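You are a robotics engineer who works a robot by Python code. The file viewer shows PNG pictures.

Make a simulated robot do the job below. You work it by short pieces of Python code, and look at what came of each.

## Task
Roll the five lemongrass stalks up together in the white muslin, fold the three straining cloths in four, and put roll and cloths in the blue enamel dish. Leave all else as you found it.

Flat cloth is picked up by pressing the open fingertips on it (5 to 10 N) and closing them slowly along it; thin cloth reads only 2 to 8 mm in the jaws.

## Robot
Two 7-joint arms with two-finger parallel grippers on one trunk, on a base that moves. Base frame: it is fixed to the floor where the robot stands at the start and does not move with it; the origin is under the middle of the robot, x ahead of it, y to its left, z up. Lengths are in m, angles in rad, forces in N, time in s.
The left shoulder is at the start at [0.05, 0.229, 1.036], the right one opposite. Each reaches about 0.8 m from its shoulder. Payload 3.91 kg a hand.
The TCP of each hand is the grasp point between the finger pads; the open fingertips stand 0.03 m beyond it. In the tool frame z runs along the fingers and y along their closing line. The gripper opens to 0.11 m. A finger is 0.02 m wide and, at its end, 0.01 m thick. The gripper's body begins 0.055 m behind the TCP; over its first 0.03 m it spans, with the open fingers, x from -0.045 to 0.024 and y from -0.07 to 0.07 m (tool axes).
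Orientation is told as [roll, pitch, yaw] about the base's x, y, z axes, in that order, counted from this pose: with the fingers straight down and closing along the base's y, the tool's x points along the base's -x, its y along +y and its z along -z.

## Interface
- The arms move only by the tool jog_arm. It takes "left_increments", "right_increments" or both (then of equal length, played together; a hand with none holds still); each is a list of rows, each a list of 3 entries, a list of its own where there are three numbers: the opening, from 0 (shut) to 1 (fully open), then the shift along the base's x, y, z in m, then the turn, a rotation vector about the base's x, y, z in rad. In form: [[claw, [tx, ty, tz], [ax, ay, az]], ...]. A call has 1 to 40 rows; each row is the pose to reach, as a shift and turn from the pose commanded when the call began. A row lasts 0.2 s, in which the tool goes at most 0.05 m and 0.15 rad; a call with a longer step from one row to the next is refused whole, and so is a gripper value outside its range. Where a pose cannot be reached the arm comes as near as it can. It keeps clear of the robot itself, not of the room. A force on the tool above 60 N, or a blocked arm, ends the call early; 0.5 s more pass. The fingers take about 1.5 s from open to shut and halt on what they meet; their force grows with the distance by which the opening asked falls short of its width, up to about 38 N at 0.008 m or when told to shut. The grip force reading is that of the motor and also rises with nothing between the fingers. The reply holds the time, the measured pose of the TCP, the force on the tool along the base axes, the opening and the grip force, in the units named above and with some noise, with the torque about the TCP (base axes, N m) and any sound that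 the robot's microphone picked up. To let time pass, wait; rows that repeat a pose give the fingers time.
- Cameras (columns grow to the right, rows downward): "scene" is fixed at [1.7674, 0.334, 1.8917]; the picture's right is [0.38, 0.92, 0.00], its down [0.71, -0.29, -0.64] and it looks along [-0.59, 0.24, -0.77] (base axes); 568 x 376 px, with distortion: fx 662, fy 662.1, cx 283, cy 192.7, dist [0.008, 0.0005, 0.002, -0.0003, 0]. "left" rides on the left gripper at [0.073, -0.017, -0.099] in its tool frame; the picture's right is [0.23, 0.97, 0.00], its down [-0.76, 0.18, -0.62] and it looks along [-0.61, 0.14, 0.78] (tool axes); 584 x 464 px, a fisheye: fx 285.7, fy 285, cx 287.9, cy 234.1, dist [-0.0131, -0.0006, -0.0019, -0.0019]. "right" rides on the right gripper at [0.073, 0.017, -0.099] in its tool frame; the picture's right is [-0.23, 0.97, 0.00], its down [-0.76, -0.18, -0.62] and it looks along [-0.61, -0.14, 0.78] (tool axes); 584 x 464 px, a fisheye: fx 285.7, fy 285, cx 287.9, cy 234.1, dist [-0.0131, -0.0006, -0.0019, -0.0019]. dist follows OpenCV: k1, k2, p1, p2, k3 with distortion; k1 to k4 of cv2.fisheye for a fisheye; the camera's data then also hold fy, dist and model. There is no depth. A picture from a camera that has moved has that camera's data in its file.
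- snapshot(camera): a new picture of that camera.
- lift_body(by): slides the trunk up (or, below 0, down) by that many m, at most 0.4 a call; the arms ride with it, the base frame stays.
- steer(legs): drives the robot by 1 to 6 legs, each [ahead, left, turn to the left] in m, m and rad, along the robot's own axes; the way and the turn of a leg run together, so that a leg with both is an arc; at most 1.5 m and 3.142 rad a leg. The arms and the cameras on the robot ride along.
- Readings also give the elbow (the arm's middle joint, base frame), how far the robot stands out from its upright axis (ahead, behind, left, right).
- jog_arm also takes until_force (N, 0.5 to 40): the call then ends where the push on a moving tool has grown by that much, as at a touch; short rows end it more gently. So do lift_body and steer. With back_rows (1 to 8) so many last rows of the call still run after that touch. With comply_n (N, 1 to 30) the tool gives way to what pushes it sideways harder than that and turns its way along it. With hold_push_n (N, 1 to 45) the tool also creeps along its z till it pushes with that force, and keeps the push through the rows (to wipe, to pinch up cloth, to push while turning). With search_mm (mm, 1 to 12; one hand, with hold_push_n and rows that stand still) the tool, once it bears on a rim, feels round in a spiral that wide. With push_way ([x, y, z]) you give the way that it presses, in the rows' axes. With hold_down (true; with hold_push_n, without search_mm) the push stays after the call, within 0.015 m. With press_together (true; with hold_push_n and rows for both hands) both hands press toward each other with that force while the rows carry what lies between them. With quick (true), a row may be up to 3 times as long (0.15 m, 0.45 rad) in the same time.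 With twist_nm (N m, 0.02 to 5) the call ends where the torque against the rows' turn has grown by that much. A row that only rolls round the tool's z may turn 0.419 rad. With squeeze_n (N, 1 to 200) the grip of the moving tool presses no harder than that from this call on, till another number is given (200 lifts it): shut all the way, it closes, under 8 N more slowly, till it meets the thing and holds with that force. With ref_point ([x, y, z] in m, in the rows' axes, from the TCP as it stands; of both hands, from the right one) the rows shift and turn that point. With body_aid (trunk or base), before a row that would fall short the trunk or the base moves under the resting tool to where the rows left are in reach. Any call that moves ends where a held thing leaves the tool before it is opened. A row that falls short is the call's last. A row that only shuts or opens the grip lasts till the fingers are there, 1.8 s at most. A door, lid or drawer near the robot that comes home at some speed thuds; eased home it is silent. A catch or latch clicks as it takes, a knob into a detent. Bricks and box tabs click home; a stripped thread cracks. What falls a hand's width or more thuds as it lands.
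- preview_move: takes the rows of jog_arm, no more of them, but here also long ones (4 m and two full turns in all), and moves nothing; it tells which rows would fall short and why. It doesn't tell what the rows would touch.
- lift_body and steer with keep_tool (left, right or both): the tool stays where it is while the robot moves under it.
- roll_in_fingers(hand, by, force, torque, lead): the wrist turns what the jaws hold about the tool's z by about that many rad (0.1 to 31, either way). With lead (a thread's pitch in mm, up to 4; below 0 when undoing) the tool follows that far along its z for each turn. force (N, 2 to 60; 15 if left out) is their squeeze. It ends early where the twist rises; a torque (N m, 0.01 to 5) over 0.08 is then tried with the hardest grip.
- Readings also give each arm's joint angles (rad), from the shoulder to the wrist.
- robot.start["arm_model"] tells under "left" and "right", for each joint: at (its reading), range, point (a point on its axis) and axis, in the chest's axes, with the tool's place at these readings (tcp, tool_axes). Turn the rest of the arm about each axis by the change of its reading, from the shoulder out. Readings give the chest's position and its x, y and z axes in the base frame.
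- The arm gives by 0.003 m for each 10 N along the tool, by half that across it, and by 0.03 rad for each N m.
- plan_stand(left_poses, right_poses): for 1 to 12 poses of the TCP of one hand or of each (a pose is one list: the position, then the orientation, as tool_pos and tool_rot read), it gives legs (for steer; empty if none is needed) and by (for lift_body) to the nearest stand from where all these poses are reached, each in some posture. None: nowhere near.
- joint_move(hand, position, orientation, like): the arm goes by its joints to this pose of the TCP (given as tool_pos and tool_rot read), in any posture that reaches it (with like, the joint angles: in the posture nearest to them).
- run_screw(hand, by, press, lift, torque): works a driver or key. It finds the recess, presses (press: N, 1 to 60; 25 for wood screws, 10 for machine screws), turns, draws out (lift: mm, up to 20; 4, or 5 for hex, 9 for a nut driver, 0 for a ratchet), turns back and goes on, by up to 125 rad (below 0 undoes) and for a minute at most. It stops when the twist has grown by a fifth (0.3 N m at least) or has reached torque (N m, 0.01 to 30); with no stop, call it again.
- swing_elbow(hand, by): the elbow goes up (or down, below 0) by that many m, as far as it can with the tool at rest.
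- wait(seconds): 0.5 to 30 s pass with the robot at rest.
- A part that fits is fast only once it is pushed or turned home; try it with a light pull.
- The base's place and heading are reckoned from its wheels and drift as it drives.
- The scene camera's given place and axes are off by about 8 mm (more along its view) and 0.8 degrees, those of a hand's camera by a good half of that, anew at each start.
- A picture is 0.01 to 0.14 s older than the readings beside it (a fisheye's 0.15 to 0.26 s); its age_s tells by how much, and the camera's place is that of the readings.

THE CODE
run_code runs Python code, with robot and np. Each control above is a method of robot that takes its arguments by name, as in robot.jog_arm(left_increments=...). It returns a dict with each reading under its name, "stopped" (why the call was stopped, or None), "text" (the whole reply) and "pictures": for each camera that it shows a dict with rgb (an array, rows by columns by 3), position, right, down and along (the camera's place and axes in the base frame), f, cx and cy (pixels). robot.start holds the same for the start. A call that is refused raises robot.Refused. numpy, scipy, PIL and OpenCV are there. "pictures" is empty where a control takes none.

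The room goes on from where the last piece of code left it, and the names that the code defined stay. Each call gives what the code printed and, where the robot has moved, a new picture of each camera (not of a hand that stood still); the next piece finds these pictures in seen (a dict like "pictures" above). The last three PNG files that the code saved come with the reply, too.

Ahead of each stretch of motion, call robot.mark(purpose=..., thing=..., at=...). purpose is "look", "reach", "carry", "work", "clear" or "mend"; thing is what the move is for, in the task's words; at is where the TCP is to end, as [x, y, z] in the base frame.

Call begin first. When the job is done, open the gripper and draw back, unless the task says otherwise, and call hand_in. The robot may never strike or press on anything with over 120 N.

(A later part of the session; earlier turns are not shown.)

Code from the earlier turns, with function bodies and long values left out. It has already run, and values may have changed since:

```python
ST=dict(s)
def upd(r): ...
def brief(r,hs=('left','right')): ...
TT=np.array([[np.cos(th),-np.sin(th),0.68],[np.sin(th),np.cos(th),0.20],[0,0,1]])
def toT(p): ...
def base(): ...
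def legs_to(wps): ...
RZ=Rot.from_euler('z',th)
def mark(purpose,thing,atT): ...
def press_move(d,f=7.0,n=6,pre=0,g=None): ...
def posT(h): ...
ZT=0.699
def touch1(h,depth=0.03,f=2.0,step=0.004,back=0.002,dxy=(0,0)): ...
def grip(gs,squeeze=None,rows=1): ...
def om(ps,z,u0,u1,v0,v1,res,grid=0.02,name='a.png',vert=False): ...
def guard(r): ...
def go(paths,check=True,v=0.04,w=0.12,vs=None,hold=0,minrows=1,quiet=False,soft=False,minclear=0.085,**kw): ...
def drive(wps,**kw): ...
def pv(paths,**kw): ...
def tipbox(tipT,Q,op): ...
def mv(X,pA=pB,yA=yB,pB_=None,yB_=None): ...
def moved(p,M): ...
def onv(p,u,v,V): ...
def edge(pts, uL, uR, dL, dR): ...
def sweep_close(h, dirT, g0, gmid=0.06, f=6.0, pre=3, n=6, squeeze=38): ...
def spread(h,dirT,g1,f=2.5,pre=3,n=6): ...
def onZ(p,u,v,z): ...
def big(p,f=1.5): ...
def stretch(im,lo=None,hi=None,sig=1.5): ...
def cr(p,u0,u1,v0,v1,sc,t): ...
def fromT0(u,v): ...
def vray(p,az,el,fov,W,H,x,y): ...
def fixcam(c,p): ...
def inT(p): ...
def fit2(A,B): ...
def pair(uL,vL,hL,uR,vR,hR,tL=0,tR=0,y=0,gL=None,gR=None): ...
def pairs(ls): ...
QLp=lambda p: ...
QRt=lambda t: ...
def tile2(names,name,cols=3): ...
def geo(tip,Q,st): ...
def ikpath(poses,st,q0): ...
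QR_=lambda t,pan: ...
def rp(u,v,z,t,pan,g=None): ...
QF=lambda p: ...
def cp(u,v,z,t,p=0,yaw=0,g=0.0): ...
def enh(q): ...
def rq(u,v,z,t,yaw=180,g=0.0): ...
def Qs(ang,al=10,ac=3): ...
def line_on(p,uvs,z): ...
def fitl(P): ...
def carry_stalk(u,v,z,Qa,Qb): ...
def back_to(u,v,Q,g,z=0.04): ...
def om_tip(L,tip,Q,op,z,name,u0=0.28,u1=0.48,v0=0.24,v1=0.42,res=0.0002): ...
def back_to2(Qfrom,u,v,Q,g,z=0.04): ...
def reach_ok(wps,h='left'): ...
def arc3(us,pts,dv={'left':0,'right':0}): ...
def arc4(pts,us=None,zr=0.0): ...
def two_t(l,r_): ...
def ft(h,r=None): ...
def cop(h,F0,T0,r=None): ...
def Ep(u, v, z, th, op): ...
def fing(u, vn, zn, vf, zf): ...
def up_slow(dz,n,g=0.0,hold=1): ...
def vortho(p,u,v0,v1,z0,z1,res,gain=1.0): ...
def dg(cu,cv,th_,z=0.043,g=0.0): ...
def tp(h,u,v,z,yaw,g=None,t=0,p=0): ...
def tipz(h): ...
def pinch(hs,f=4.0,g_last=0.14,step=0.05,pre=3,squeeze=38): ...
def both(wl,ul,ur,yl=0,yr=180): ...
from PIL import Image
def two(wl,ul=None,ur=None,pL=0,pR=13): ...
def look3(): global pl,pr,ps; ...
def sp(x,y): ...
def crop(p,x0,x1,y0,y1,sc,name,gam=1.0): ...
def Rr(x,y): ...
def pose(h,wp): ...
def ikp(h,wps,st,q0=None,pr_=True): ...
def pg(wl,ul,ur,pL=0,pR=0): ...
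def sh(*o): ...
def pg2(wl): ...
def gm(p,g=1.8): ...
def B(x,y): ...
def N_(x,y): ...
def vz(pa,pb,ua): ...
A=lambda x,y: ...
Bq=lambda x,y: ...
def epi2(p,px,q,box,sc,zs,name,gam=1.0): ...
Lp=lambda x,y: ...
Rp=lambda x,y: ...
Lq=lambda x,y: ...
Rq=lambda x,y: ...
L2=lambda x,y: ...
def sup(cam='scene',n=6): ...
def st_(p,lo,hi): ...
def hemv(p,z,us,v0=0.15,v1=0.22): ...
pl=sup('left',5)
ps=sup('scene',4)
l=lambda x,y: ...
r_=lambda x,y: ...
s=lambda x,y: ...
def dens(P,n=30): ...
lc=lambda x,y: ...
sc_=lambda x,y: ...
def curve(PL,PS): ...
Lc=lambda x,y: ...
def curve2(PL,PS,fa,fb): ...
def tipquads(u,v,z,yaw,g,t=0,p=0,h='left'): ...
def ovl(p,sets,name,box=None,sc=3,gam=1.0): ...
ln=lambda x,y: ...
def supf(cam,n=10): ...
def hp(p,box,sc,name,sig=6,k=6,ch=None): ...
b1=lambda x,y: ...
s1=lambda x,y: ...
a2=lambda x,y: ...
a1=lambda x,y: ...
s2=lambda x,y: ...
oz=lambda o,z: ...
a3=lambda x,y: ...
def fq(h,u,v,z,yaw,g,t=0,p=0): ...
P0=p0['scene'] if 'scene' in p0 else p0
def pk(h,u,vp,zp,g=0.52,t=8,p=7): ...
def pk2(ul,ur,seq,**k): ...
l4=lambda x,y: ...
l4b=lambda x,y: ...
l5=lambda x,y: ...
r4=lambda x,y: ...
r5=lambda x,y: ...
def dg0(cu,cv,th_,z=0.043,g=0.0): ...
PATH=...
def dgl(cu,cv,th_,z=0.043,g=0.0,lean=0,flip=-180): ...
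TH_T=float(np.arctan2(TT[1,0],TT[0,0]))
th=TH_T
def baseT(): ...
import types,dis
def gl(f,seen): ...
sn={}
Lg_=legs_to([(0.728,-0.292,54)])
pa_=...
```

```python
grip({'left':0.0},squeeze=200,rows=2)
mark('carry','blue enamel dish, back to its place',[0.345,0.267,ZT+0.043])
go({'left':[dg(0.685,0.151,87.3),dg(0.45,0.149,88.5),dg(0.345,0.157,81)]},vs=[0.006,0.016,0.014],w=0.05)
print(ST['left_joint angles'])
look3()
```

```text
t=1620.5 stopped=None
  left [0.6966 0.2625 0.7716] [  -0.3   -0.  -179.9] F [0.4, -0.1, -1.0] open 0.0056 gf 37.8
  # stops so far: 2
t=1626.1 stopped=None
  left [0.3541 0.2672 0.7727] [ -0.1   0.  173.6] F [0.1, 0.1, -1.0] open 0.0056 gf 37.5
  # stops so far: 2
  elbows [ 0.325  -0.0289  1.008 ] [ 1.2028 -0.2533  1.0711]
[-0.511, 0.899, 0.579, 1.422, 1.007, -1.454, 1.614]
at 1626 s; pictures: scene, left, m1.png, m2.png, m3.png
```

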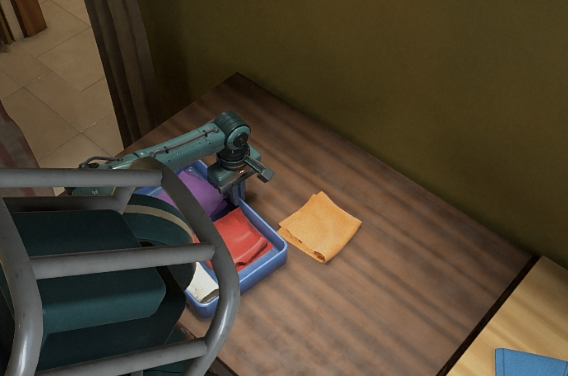

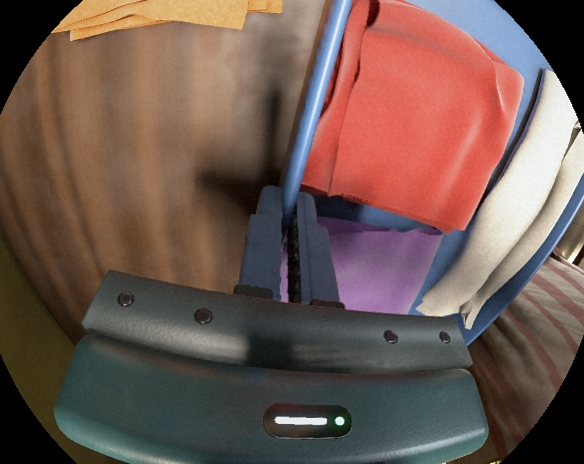

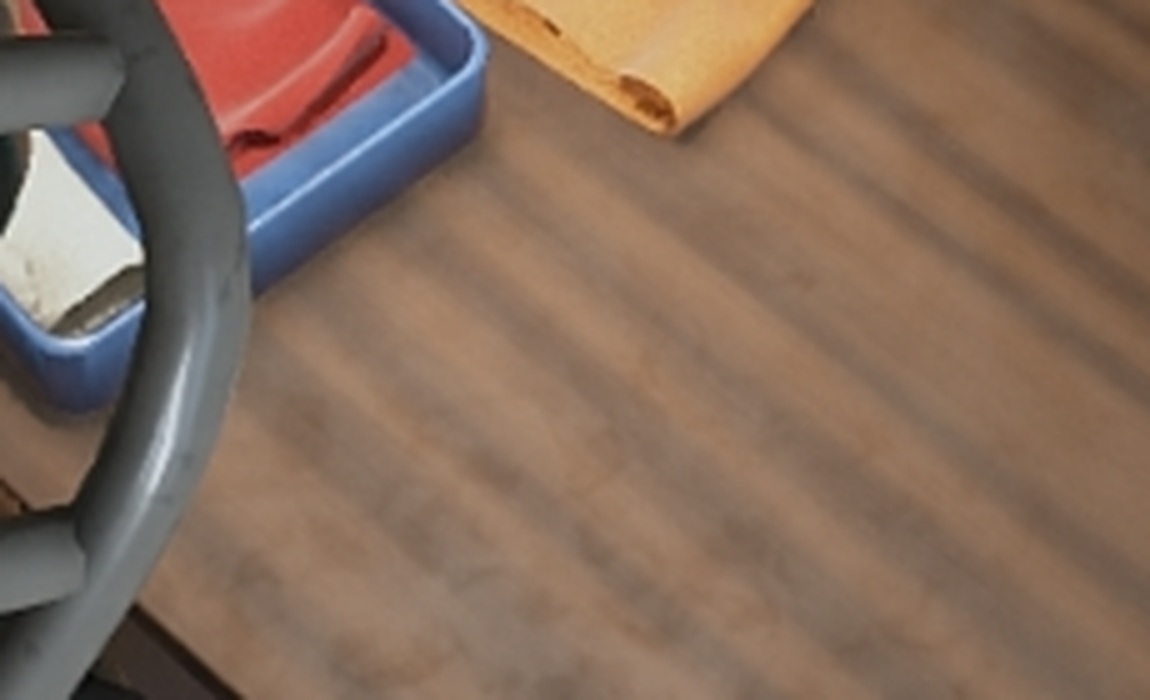

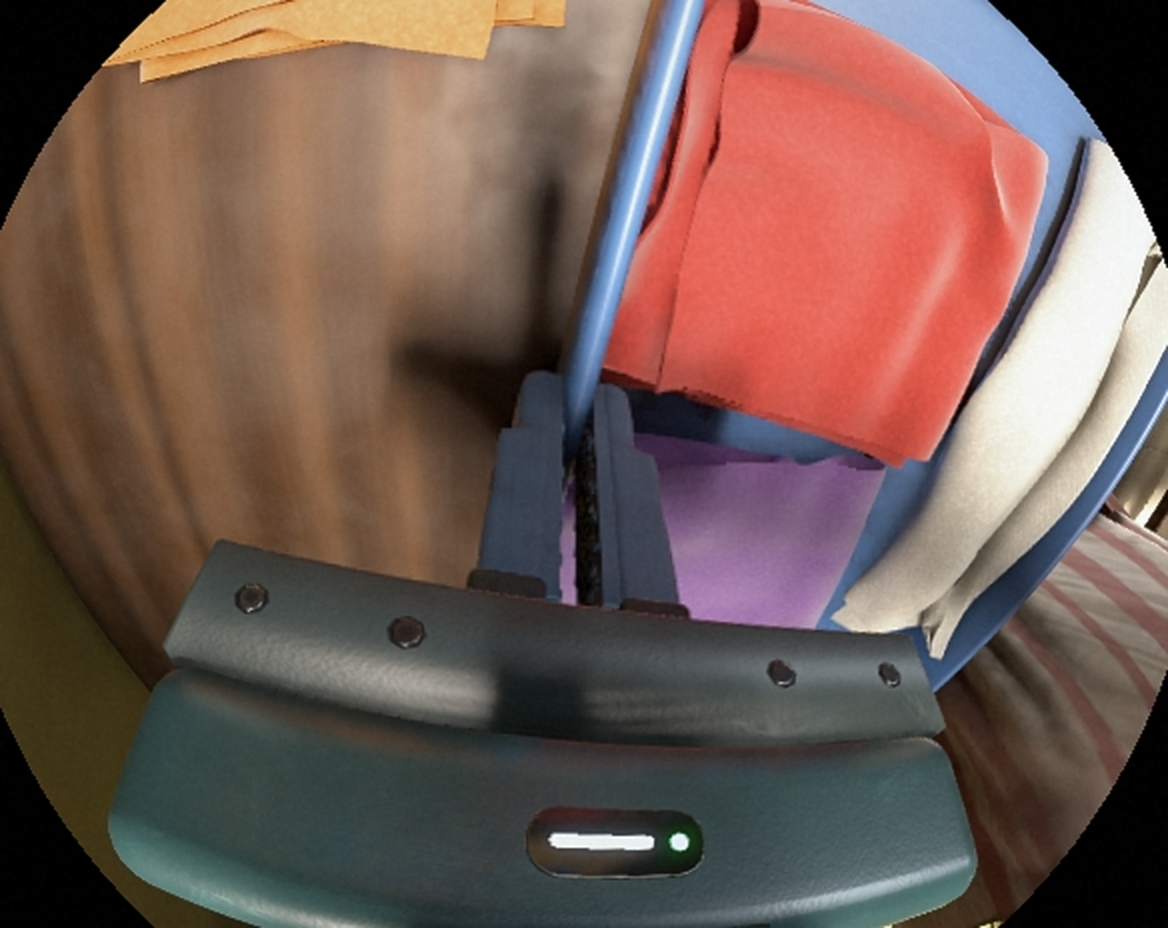

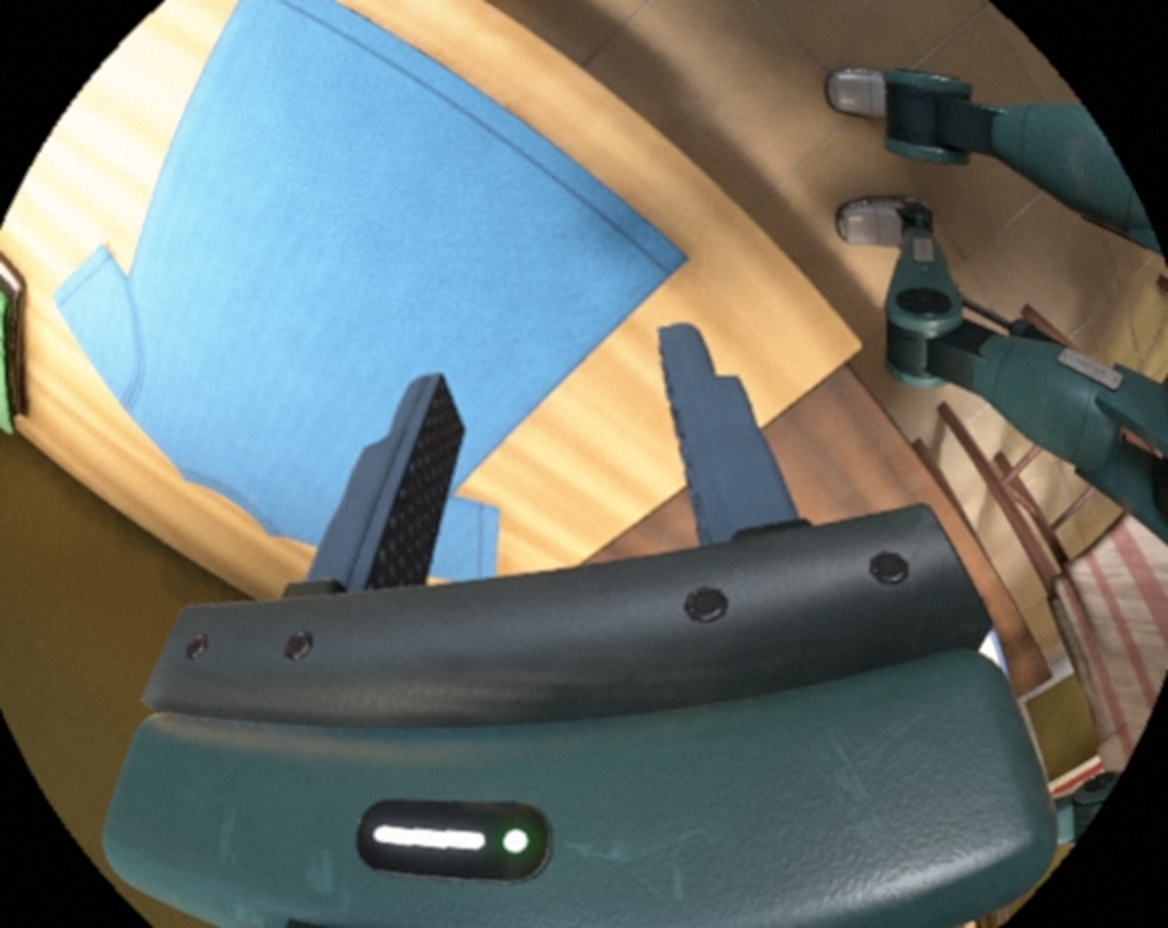

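```python
mark('carry','blue enamel dish, back to its place',[0.278,0.287,ZT+0.043])
go({'left':[dg(0.32,0.165,72),dg(0.26,0.212,45),dg(0.208,0.248,20),dg(0.168,0.283,-2.5)]},v=0.012,w=0.055)
print(ST['left_joint angles'])
look3()
om([ps,P0],ZT+0.055,0.0,0.36,0.04,0.54,0.0007,0.02,'a.png')
Image.fromarray(np.hstack([ps['rgb'][70:260,80:300],P0['rgb'][70:260,80:300]])).resize((1320,570),Image.LANCZOS).save('b.png')
```

```text
t=1632.0 stopped=None
  left [0.2792 0.2864 0.7719] [ 0.3  0.1 91. ] F [1.0, -0.9, 0.8] open 0.0087 gf 37.9
  # stops so far: 2
  elbows [0.3124 0.0013 1.0519] [ 1.2024 -0.2539  1.0722]
[-0.567, 1.08, 0.501, 1.103, 1.243, -1.288, -0.026]
at 1633 s; pictures: scene, left, m3.png, a.png, b.png
```

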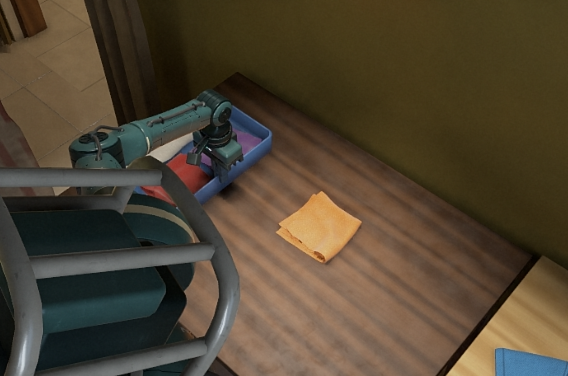

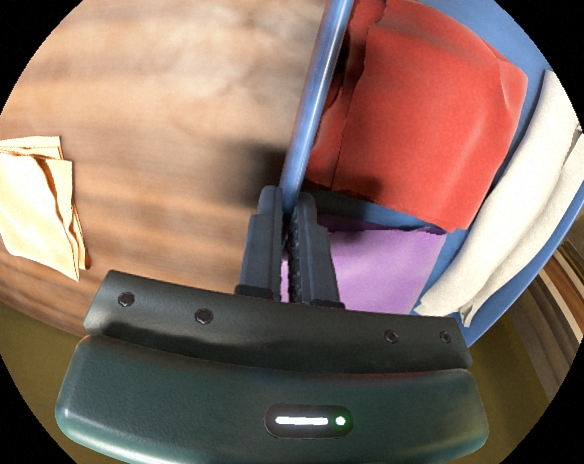

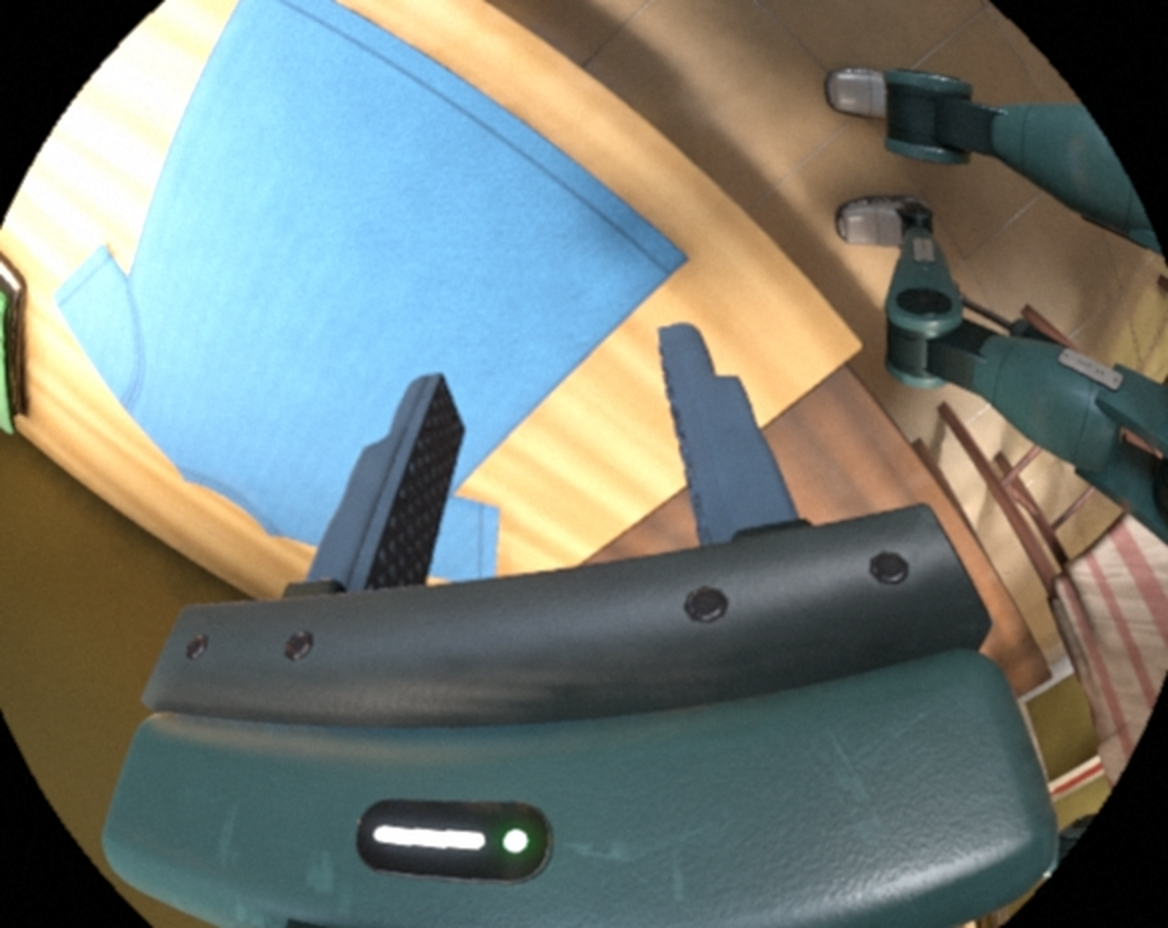

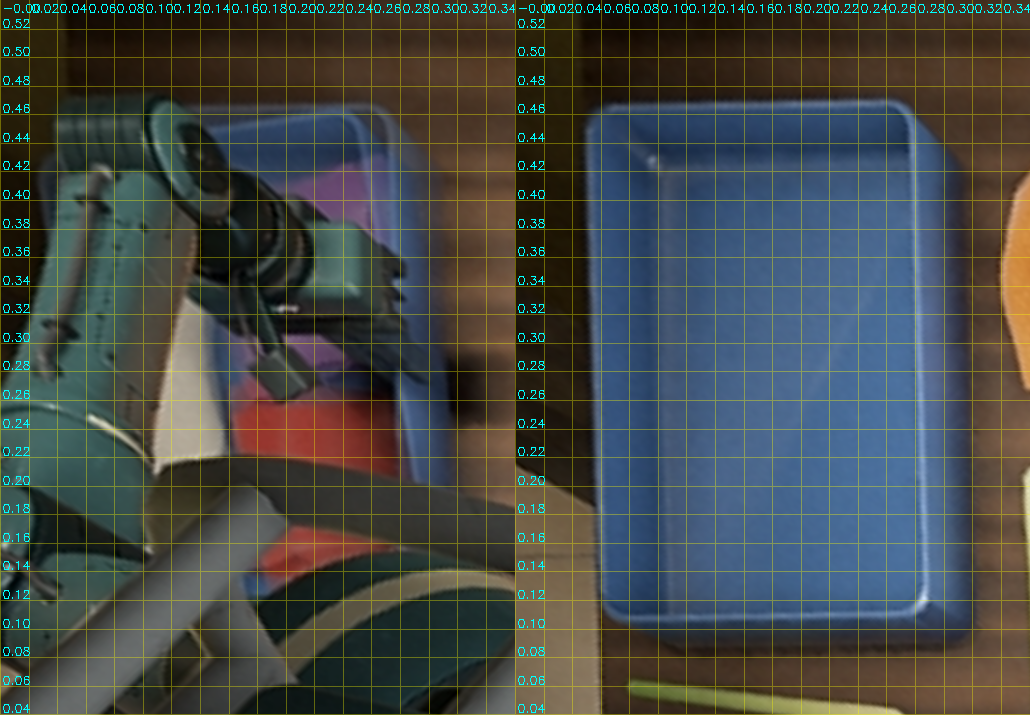

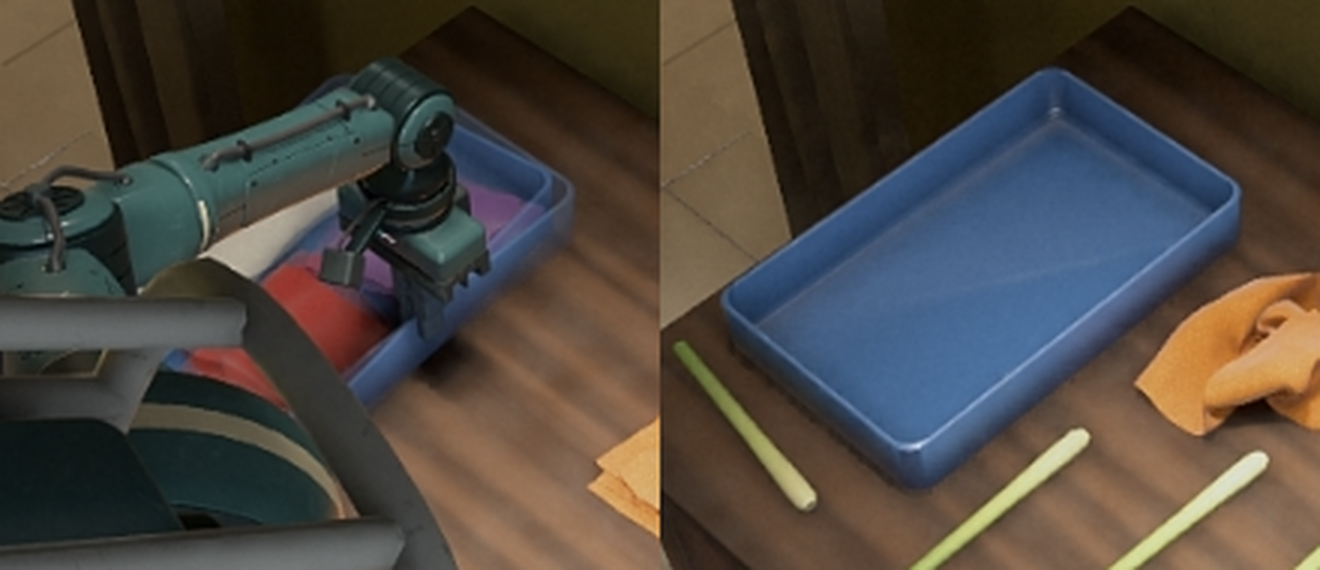

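```python
S10_=sup('scene',4)
om([S10_,P0],ZT+0.055,0.0,0.36,0.04,0.54,0.0007,0.02,'a.png')
a_=S10_['rgb'][70:260,80:300].astype(float);b_=P0['rgb'][70:260,80:300].astype(float)
Image.fromarray(np.hstack([a_,0.5*a_+0.5*b_]).astype(np.uint8)).resize((1320,570),Image.LANCZOS).save('b.png')
print(ST['clock'])
```

```text
1632.0
at 1633 s; pictures: a.png, b.png
```

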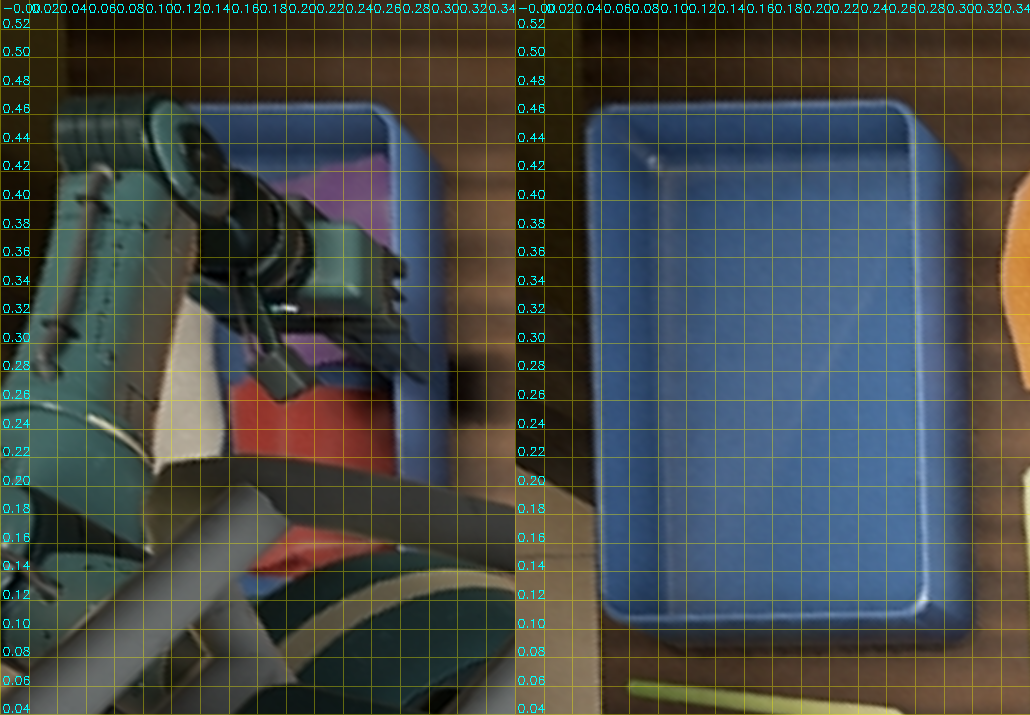

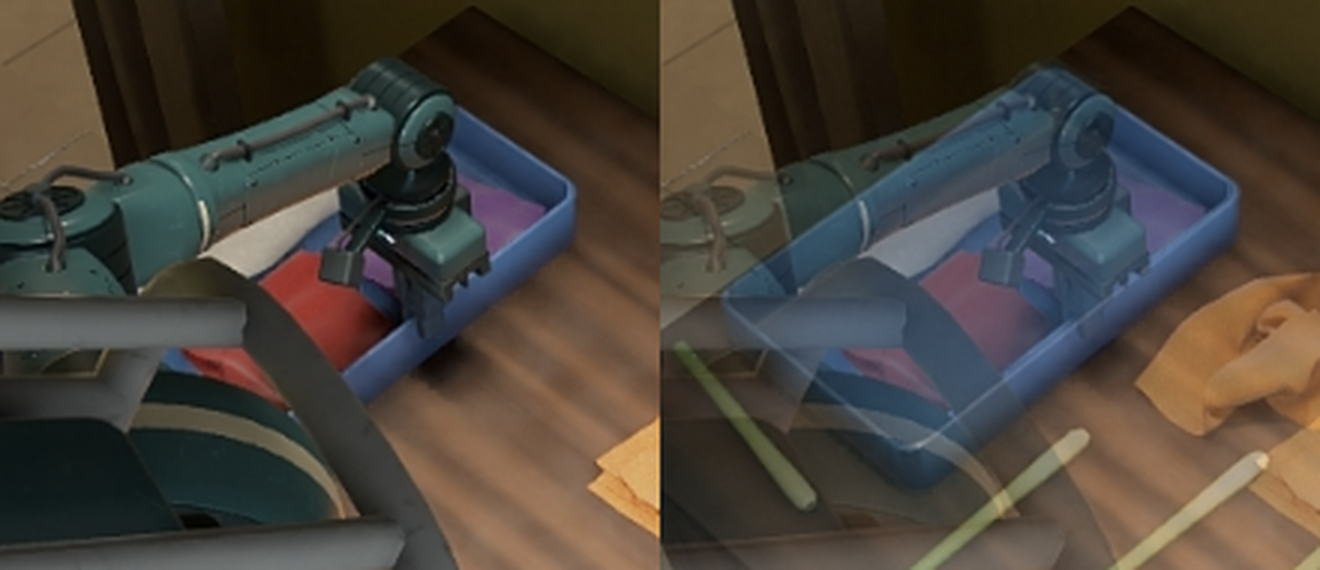

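```python
mark('clear','blue enamel dish',[0.279,0.287,ZT+0.09])
grip({'left':0.24},squeeze=200)
mark('reach','orange straining cloth',[0.50,0.39,ZT+0.12])
go({'left':[cp(0.279,0.2865,0.085,0,0,91,0.24),cp(0.32,0.305,0.125,0,0,108,0.3),cp(0.42,0.35,0.135,0,0,145,0.4),cp(0.495,0.385,0.125,0,0,176,0.45)]},v=0.035,w=0.13)
print(ST['left_joint angles'],ST['chest position'])
look3()
S11_=sup('scene',8);L11=sup('left',4)
om([L11,S11_],ZT+0.008,0.41,0.63,0.25,0.48,0.0003,0.02,'a.png')
```

```text
t=1634.4 stopped=None
  left [0.2796 0.2866 0.7717] [ 0.3  0.1 89.6] F [-0.5, 0.3, -0.8] open 0.0266 gf 0.0
  # stops so far: 2
t=1637.8 stopped=None
  left [0.4951 0.3844 0.8544] [  0.2  -0.2 176.3] F [-0.2, 0.5, -0.8] open 0.0507 gf 0.0
  # stops so far: 2
  elbows [0.3926 0.1023 1.046 ] [ 1.2024 -0.2539  1.0722]
[0.36, 1.086, -0.194, 1.222, 1.075, -1.6, 1.915] [1.1255, 0.1986, 1.1783]
at 1638 s; pictures: scene, left, m2.png, m3.png, a.png
```

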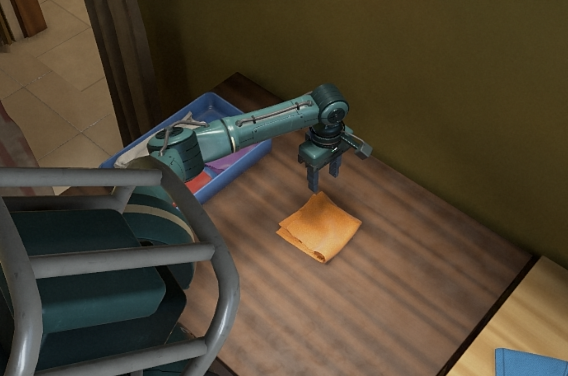

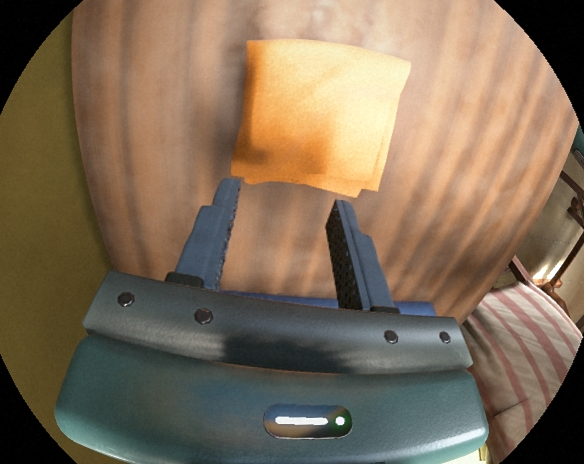

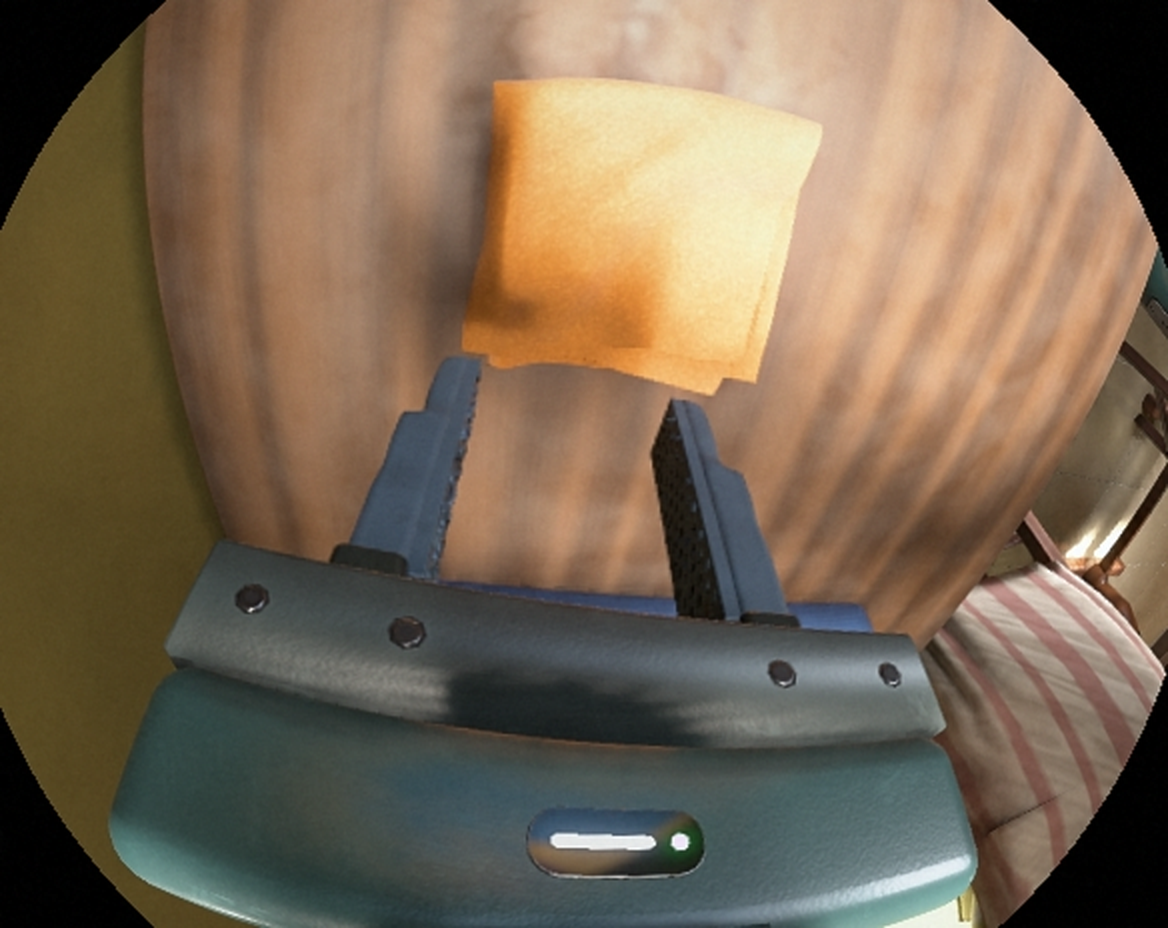

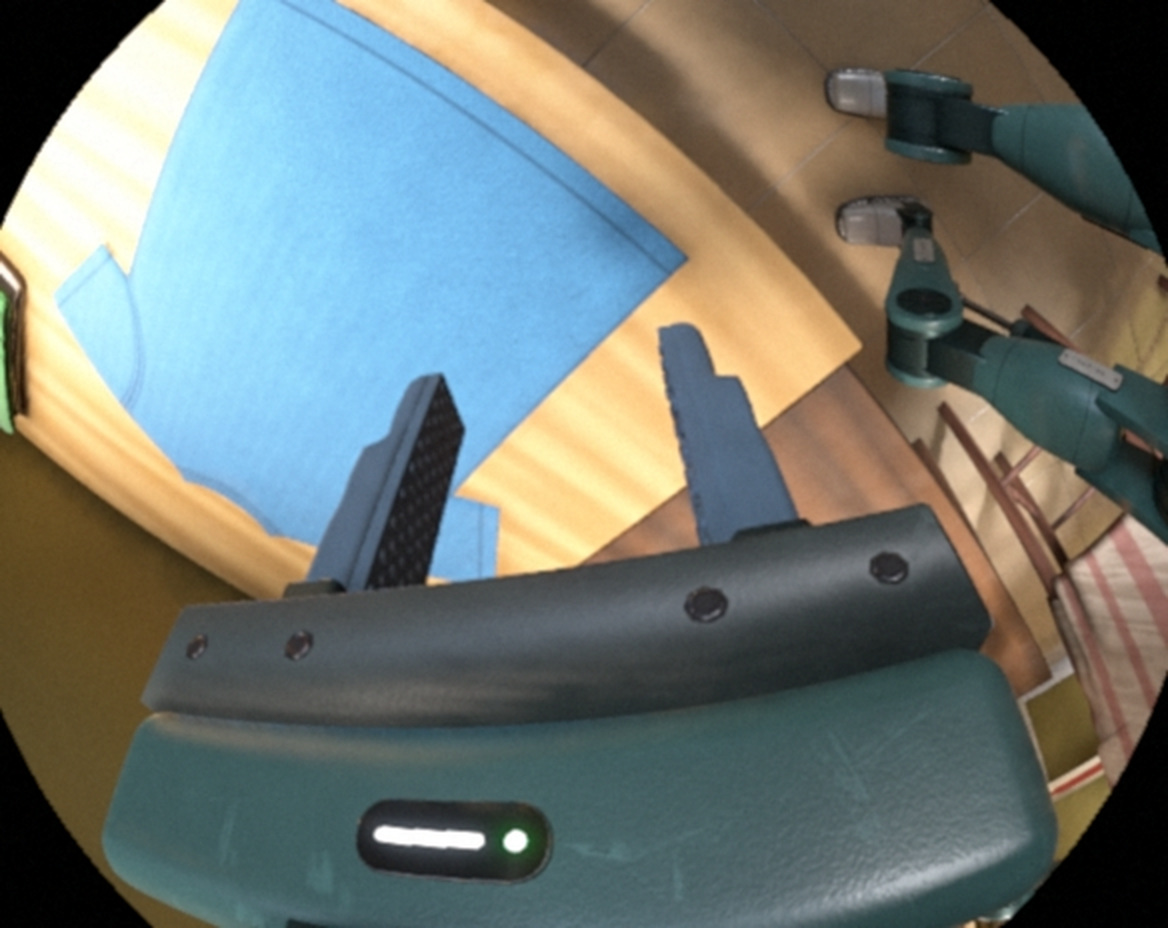

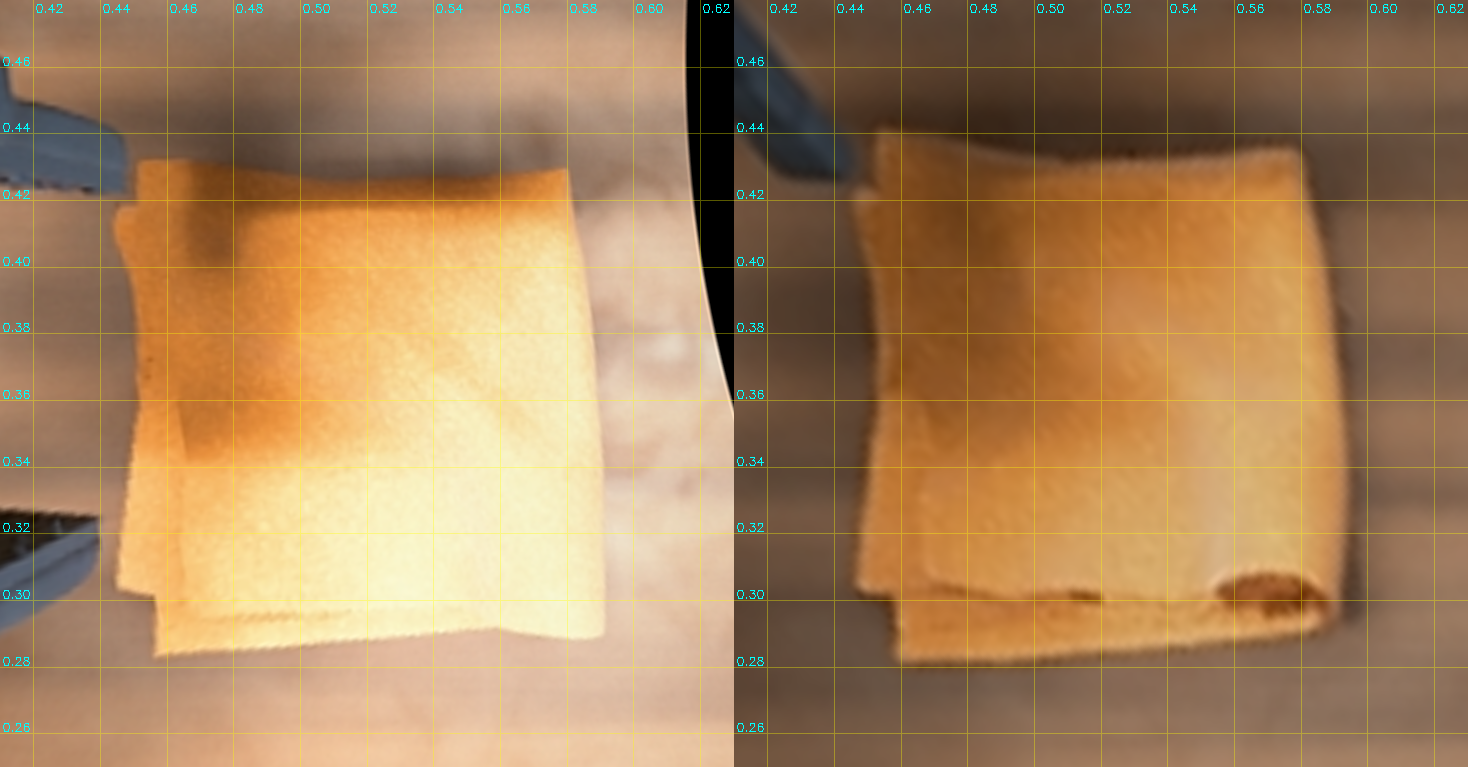

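```python
pin=[cp(0.518,0.405,0.06,-7,0,180,0.45),cp(0.52,0.4055,0.0115,-7,0,180,0.45)]
pv({'left':pin})
for zc_ in (1.178,1.13,1.10):
    print(zc_); ikp('left',pin[1:]+[cp(0.52,0.37,0.20,0,0,180)],(0.726,-0.293,54.2,zc_),q0=[0.36,1.086,-0.194,1.222,1.075,-1.6,1.915])
    ikp('left',[cp(0.205,0.43,0.15,5,0,0),cp(0.205,0.37,0.11,10,0,0),cp(0.205,0.285,0.03,12,0,0)],(0.726,-0.293,54.2,zc_),q0=[0.7,1.6,-1.57,1.0,2.0,-0.9,-1.6])
```

```text
5 rows; clear 0.28570308172210424 | every row is in reach
1.178
   [ 1.03  0.83 -1.57  0.38  1.84 -1.21  1.68] err 0.00 m 0.34 elbow [0.51 0.16 1.06] wrist [0.52 0.43 0.93] clr 0.364
   [ 1.41  1.4  -1.57  1.39  1.57 -1.41  2.18] err 0.00 m 0.60 elbow [0.37 0.12 1.17] wrist [0.52 0.37 1.12] clr 0.265
   [ 1.07  1.25 -1.43  0.13  1.93 -1.24 -2.12] err 3.47 m 0.10 elbow [0.4  0.13 1.12] wrist [0.23 0.38 1.07] clr 0.295
   [ 0.79  1.22 -1.57  0.03  2.43 -1.19 -2.28] err 1.00 m 0.00 elbow [0.39 0.12 1.09] wrist [0.2  0.34 1.02] clr 0.284
   [ 0.32  1.15 -1.47  0.03  2.86 -1.07 -2.45] err 4.29 m 0.00 elbow [0.37 0.08 1.04] wrist [0.17 0.27 0.93] clr 0.247
1.13
   [ 1.12  1.   -1.57  0.68  1.75 -1.26  1.83] err 0.00 m 0.64 elbow [0.46 0.16 1.05] wrist [0.52 0.43 0.93] clr 0.347
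   [ 1.54  1.42 -1.57  1.41  1.57 -1.54  2.19] err 0.00 m 0.47 elbow [0.36 0.11 1.13] wrist [0.52 0.37 1.12] clr 0.262
   [ 1.26  1.28 -1.42  0.13  1.75 -1.34 -2.11] err 2.92 m 0.10 elbow [0.39 0.14 1.1 ] wrist [0.22 0.38 1.07] clr 0.295
   [ 0.98  1.27 -1.57  0.03  2.26 -1.28 -2.27] err 1.88 m 0.00 elbow [0.39 0.13 1.07] wrist [0.19 0.35 1.02] clr 0.286
   [ 0.4   1.22 -1.55  0.03  2.86 -1.18 -2.43] err 5.82 m 0.00 elbow [0.37 0.09 1.02] wrist [0.16 0.28 0.93] clr 0.247
1.1
   [ 1.18  1.06 -1.57  0.78  1.72 -1.31  1.88] err 0.00 m 0.69 elbow [0.45 0.16 1.04] wrist [0.52 0.43 0.93] clr 0.338
   [ 1.62  1.41 -1.57  1.41  1.57 -1.62  2.19] err 0.00 m 0.38 elbow [0.36 0.11 1.1 ] wrist [0.52 0.37 1.12] clr 0.262
   [ 1.4   1.29 -1.45  0.13  1.65 -1.39 -2.11] err 2.73 m 0.10 elbow [0.39 0.14 1.08] wrist [0.22 0.38 1.07] clr 0.295
   [ 1.13  1.3  -1.57  0.03  2.11 -1.34 -2.26] err 2.26 m 0.00 elbow [0.39 0.13 1.06] wrist [0.19 0.35 1.02] clr 0.286
   [ 0.47  1.27 -1.58  0.03  2.82 -1.24 -2.42] err 6.60 m 0.00 elbow [0.36 0.09 1.  ] wrist [0.15 0.29 0.93] clr 0.248
at 1638 s; pictures: scene
```

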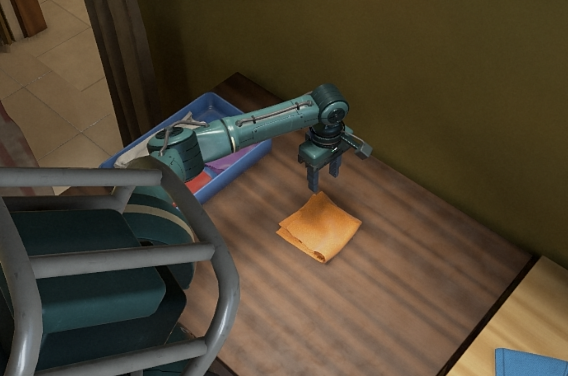

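```python
mark('reach','orange straining cloth',[0.52,0.409,ZT+0.041])
r=upd(robot.lift_body(by=-0.05)); brief(r); guard(r)
print(posT('left'),posT('right'))
go({'left':[cp(0.515,0.402,0.05,-6,0,180,0.45),cp(0.52,0.4055,0.026,-7,0,180,0.45)]},v=0.02,w=0.1)
look3()
ovl(pl,[(fq('left',0.52,0.4055,0.0115,180,0.45,-7,0),'lime')],'a.png',(150,450,60,300),4)
```

```text
t=1639.0 stopped=None
  left [0.5431 0.6096 0.8044] [   0.1   -0.1 -148. ] F [-0.3, 0.2, -0.9] open 0.0507 gf 0.1 elb [0.624, 0.3211, 0.9981]
  right [1.2627 0.7018 0.9025] [  -3.    -0.3 -179.9] F [0.9, 0.1, 0.3] open 0.0552 gf 0.0 elb [1.4901, 0.506, 1.0231]
  # stops so far: 2
[0.4953 0.3843 0.8044] [1.1278 0.0397 0.9043]
t=1640.4 stopped=None
  left [0.5201 0.4091 0.7546] [  7.    0.1 179.9] F [-0.3, 0.0, -1.1] open 0.0507 gf 0.1
  # stops so far: 2
  elbows [0.4671 0.1387 0.9819] [ 1.2023 -0.2542  1.0231]
at 1640 s; pictures: scene, right, left, m2.png, m3.png, a.png
```

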